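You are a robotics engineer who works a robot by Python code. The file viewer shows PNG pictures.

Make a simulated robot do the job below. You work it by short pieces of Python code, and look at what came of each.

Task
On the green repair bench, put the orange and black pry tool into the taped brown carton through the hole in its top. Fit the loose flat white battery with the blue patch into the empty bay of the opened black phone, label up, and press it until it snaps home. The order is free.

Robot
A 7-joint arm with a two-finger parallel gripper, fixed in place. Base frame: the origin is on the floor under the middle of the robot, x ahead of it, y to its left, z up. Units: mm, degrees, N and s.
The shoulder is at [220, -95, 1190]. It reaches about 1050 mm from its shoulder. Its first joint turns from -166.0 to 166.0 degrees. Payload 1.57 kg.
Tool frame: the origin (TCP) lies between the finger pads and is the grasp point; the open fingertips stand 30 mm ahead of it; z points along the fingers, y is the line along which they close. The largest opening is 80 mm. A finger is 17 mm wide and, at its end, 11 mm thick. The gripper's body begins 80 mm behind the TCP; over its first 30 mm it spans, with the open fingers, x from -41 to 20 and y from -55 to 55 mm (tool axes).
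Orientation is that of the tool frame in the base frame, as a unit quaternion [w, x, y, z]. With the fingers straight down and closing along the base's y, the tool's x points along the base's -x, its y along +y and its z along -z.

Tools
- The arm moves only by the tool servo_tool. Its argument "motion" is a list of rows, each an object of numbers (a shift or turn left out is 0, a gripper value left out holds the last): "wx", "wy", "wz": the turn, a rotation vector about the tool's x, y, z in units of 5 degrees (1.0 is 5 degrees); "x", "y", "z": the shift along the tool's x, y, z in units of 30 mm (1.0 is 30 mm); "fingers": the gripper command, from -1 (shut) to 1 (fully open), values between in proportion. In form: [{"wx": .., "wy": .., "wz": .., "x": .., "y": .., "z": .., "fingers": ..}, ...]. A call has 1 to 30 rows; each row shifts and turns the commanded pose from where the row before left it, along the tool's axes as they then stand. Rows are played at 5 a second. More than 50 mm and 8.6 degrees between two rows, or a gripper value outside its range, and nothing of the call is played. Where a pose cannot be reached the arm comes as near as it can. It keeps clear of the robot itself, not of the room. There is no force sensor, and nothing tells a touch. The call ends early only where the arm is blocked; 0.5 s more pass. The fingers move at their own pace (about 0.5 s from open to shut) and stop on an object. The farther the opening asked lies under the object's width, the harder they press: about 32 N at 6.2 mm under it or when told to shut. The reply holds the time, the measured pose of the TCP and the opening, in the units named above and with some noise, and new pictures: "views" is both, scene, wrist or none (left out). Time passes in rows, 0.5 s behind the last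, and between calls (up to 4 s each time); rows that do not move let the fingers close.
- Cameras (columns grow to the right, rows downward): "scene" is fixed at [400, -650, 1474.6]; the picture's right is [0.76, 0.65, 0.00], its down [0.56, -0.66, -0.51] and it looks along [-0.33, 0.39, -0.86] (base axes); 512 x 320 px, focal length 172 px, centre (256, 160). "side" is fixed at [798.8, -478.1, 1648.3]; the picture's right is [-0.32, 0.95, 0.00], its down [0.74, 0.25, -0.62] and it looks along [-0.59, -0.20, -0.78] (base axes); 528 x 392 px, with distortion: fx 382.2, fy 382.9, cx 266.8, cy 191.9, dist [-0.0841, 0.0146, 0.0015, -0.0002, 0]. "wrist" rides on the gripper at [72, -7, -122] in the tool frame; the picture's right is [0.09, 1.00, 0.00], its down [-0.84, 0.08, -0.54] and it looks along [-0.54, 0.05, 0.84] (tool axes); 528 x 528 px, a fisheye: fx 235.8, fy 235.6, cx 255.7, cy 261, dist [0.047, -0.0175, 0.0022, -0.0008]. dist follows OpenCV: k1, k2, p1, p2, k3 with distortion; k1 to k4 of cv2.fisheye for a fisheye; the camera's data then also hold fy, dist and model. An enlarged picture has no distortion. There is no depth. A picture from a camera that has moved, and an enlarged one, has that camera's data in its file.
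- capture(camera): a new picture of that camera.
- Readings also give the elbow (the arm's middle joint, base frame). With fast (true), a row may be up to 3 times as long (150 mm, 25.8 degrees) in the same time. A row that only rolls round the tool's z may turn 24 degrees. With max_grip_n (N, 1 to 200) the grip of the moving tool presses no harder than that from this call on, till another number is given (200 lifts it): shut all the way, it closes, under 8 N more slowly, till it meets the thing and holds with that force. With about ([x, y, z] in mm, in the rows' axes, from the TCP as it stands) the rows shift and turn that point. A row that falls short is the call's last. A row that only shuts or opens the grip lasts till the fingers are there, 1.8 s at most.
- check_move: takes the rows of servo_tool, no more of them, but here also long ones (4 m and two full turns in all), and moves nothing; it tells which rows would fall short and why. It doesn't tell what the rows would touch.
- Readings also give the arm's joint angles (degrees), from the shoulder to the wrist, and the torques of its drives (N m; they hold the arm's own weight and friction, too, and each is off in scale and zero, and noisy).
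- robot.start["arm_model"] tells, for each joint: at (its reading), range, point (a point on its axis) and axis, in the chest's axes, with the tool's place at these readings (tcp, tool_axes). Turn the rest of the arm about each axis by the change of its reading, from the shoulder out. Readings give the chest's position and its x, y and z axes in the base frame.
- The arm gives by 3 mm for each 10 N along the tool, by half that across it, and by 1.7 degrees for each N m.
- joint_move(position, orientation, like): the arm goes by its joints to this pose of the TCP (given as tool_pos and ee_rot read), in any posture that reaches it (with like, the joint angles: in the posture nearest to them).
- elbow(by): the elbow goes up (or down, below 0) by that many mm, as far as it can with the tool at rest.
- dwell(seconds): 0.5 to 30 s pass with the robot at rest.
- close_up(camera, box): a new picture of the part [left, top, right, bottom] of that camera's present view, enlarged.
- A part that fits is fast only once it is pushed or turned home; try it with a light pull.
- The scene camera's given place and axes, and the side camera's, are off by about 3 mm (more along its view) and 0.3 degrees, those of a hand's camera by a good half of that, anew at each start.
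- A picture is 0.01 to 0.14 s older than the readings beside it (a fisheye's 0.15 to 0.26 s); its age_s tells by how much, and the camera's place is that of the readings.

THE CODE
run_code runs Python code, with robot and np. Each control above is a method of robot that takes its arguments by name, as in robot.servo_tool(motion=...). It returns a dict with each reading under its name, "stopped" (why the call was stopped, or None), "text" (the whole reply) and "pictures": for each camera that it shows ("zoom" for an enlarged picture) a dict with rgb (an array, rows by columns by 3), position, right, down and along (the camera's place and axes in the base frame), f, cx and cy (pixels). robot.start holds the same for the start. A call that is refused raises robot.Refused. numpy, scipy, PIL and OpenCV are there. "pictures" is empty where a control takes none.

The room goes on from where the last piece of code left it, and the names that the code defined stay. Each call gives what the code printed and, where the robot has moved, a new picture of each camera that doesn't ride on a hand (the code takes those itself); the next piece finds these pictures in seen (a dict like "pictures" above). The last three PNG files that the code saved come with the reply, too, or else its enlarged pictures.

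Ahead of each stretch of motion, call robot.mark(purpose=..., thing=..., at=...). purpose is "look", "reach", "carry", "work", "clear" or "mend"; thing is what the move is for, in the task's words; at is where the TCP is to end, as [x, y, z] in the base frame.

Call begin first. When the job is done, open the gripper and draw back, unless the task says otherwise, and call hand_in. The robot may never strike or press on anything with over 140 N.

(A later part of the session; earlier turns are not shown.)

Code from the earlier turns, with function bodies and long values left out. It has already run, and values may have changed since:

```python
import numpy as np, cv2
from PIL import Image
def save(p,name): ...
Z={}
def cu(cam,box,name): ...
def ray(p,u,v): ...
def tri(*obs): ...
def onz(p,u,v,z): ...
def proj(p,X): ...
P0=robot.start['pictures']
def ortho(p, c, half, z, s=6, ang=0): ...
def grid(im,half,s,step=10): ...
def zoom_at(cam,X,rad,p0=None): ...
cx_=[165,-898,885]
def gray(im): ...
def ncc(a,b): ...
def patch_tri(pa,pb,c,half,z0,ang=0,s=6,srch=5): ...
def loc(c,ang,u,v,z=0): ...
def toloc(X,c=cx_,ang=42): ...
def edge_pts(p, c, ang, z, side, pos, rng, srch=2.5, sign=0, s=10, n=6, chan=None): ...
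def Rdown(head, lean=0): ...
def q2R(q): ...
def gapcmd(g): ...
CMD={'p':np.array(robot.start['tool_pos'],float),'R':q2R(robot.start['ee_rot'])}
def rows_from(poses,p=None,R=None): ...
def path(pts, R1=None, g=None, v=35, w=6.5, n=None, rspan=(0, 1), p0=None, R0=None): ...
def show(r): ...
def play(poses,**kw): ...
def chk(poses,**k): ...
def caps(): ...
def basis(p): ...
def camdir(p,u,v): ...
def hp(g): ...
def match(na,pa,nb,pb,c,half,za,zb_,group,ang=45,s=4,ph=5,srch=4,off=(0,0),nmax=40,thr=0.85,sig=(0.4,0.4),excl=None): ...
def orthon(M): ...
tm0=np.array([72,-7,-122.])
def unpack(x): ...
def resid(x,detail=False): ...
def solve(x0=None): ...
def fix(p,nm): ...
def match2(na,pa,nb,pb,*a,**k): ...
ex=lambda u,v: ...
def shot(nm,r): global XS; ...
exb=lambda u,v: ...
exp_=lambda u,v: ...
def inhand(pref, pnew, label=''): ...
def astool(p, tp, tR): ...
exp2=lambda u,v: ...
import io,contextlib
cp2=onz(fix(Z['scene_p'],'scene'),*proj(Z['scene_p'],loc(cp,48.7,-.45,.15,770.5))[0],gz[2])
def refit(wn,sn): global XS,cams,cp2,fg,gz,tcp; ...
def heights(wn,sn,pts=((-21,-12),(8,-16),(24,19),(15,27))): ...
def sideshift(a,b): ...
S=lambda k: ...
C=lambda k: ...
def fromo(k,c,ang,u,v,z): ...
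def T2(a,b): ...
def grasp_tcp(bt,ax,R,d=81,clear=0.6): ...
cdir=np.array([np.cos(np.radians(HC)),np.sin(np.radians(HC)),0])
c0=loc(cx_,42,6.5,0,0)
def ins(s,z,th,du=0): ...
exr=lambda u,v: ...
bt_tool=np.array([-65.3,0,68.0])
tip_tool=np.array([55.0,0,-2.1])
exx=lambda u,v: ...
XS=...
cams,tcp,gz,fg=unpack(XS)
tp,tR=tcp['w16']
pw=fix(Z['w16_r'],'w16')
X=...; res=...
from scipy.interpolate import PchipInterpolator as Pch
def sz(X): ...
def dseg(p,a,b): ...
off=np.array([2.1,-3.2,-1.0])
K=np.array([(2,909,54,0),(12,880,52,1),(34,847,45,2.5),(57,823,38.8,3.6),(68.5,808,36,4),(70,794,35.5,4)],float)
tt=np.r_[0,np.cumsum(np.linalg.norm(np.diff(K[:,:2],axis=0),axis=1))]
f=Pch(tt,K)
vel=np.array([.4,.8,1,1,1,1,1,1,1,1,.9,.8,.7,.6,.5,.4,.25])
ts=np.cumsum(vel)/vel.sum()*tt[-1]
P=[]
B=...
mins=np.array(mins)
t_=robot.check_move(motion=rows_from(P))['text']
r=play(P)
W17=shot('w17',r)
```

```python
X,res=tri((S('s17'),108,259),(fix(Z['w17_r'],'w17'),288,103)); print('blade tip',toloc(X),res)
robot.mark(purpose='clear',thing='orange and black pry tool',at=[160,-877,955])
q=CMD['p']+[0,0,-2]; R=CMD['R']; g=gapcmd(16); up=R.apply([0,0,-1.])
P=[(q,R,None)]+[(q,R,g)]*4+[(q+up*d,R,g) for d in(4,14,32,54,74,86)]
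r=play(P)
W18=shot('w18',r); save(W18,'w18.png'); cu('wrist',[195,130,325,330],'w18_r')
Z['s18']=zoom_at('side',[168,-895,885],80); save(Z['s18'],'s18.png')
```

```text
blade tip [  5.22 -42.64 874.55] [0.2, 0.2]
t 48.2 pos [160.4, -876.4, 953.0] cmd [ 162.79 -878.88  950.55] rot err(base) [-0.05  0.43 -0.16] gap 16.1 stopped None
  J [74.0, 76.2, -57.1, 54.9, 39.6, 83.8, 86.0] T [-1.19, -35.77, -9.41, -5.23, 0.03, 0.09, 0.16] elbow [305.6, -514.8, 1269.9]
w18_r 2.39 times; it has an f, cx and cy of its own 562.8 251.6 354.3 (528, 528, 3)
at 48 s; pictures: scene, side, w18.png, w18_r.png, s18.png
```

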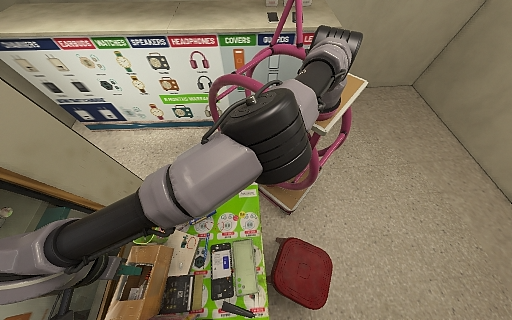

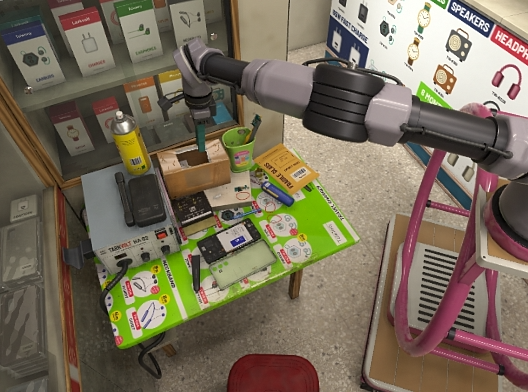

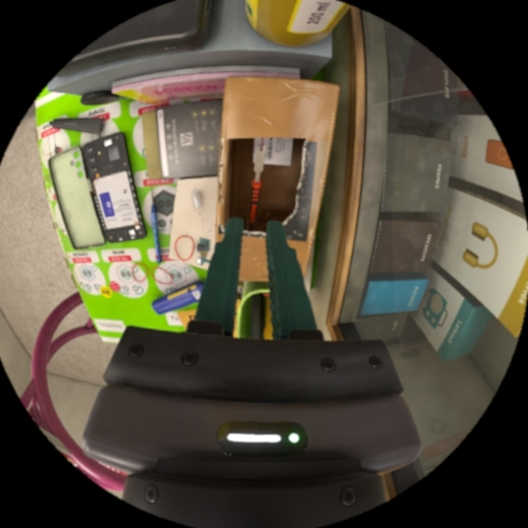

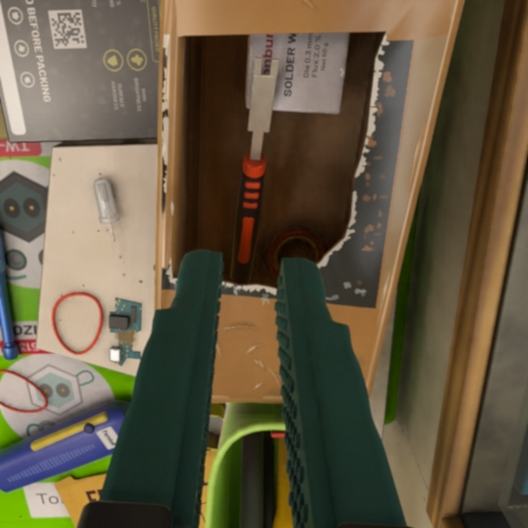

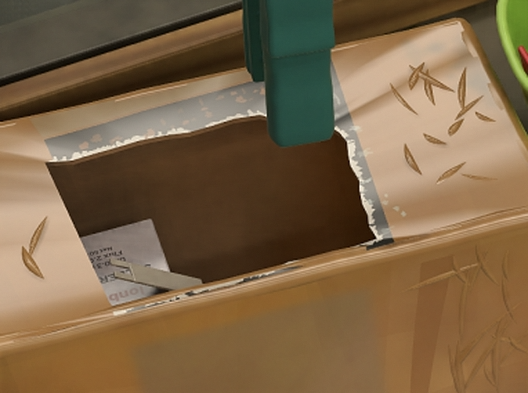

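```python
X,res=tri((S('s18'),114,264),(fix(Z['w18_r'],'w18'),275,60)); print('blade tip',toloc(X),res)
e=np.array([215,-770,1060.]); robot.mark(purpose='clear',thing='taped brown carton',at=[213,-767,1061])
a=CMD['p'].copy(); P=path([a+[0,10,70],e],None,g=1.0,v=35)
t_=robot.check_move(motion=rows_from(P))['text']; print(t_); assert 'every row' in t_
r=play(P)
Z['s19p']=zoom_at('side',[cp2[0]+5,cp2[1],775],70); sideshift('s11','s19p')
Z['s19']=robot.close_up(camera='side',box=[80,100,370,350])['pictures']['zoom']
Image.fromarray(np.hstack([np.array(Image.open('s_ph.png')),robot.close_up(camera='side',box=[190,205,280,295])['pictures']['zoom']['rgb']])).save('f1.png')
Image.fromarray(np.hstack([Z['s_box']['rgb'],robot.close_up(camera='side',box=[150,125,240,205])['pictures']['zoom']['rgb']])).save('f2.png')
Image.fromarray(np.hstack([P0['side']['rgb'][90:360,60:380],robot.capture(camera='side')['pictures']['side']['rgb'][90:360,60:380]])).resize((1600,675),Image.BICUBIC).save('f3.png')
```

```text
blade tip [  5.52 -41.45 872.16] [0.2, 0.2]
every row is in reach
t 50.6 pos [212.5, -768.0, 1062.0] cmd [ 215. -770. 1060.] rot err(base) [-0.31  0.17 -0.16] gap 79.9 stopped None
  J [57.2, 58.5, -62.1, 85.0, 36.7, 80.1, 79.5] T [-1.29, -29.13, -10.72, -6.2, 0.11, 0.16, 0.14] elbow [395.7, -434.7, 1399.6]
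qr -0.1 -0.1 0.94; patch 0.0 -0.1 0.99; patch2 -0.1 -0.1 1.0; txt -0.1 -0.1 0.97; corner -0.1 -0.1 0.98; phone txt 0.0 -0.1 0.95; phone qr -0.1 -0.1 0.96;
at 51 s; pictures: scene, side, f1.png, f2.png, f3.png
```

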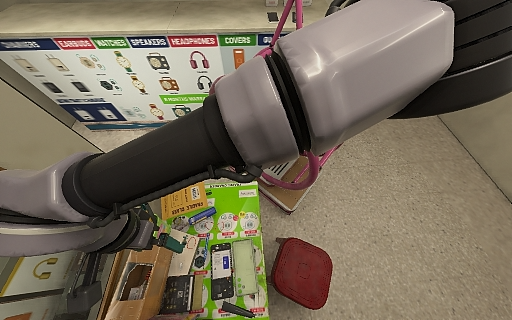

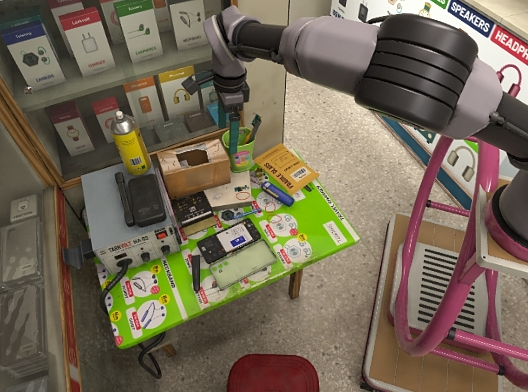

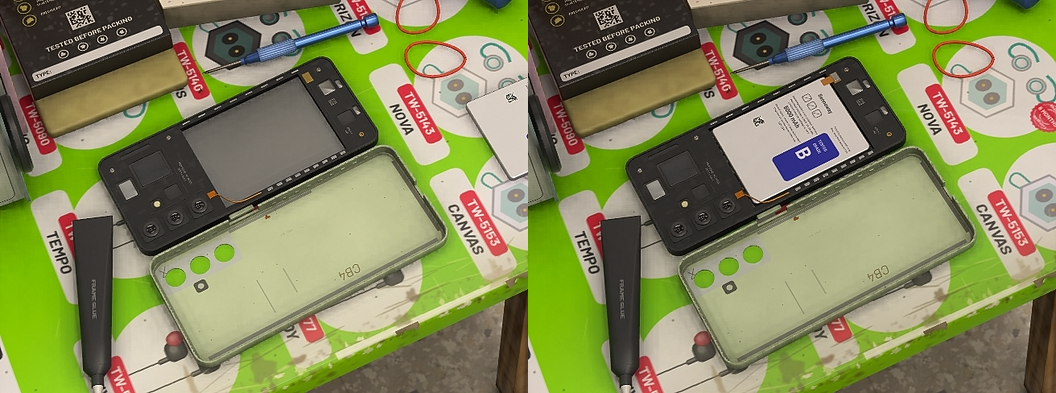

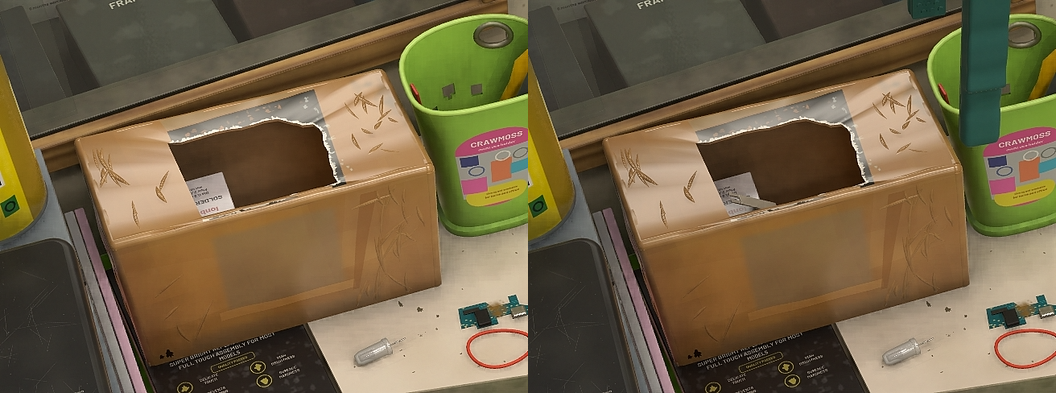

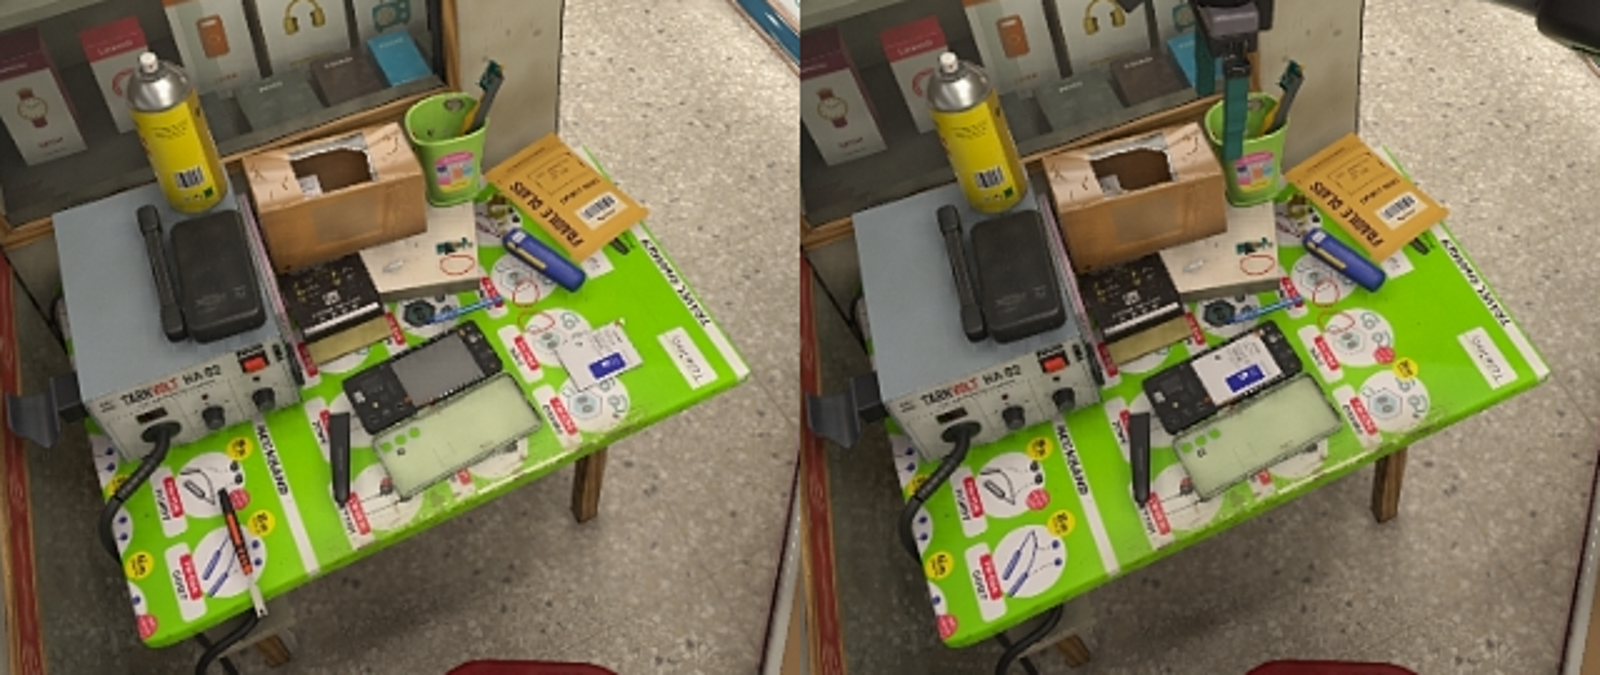

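Request:
hand_in()

```text
Handed in.
```

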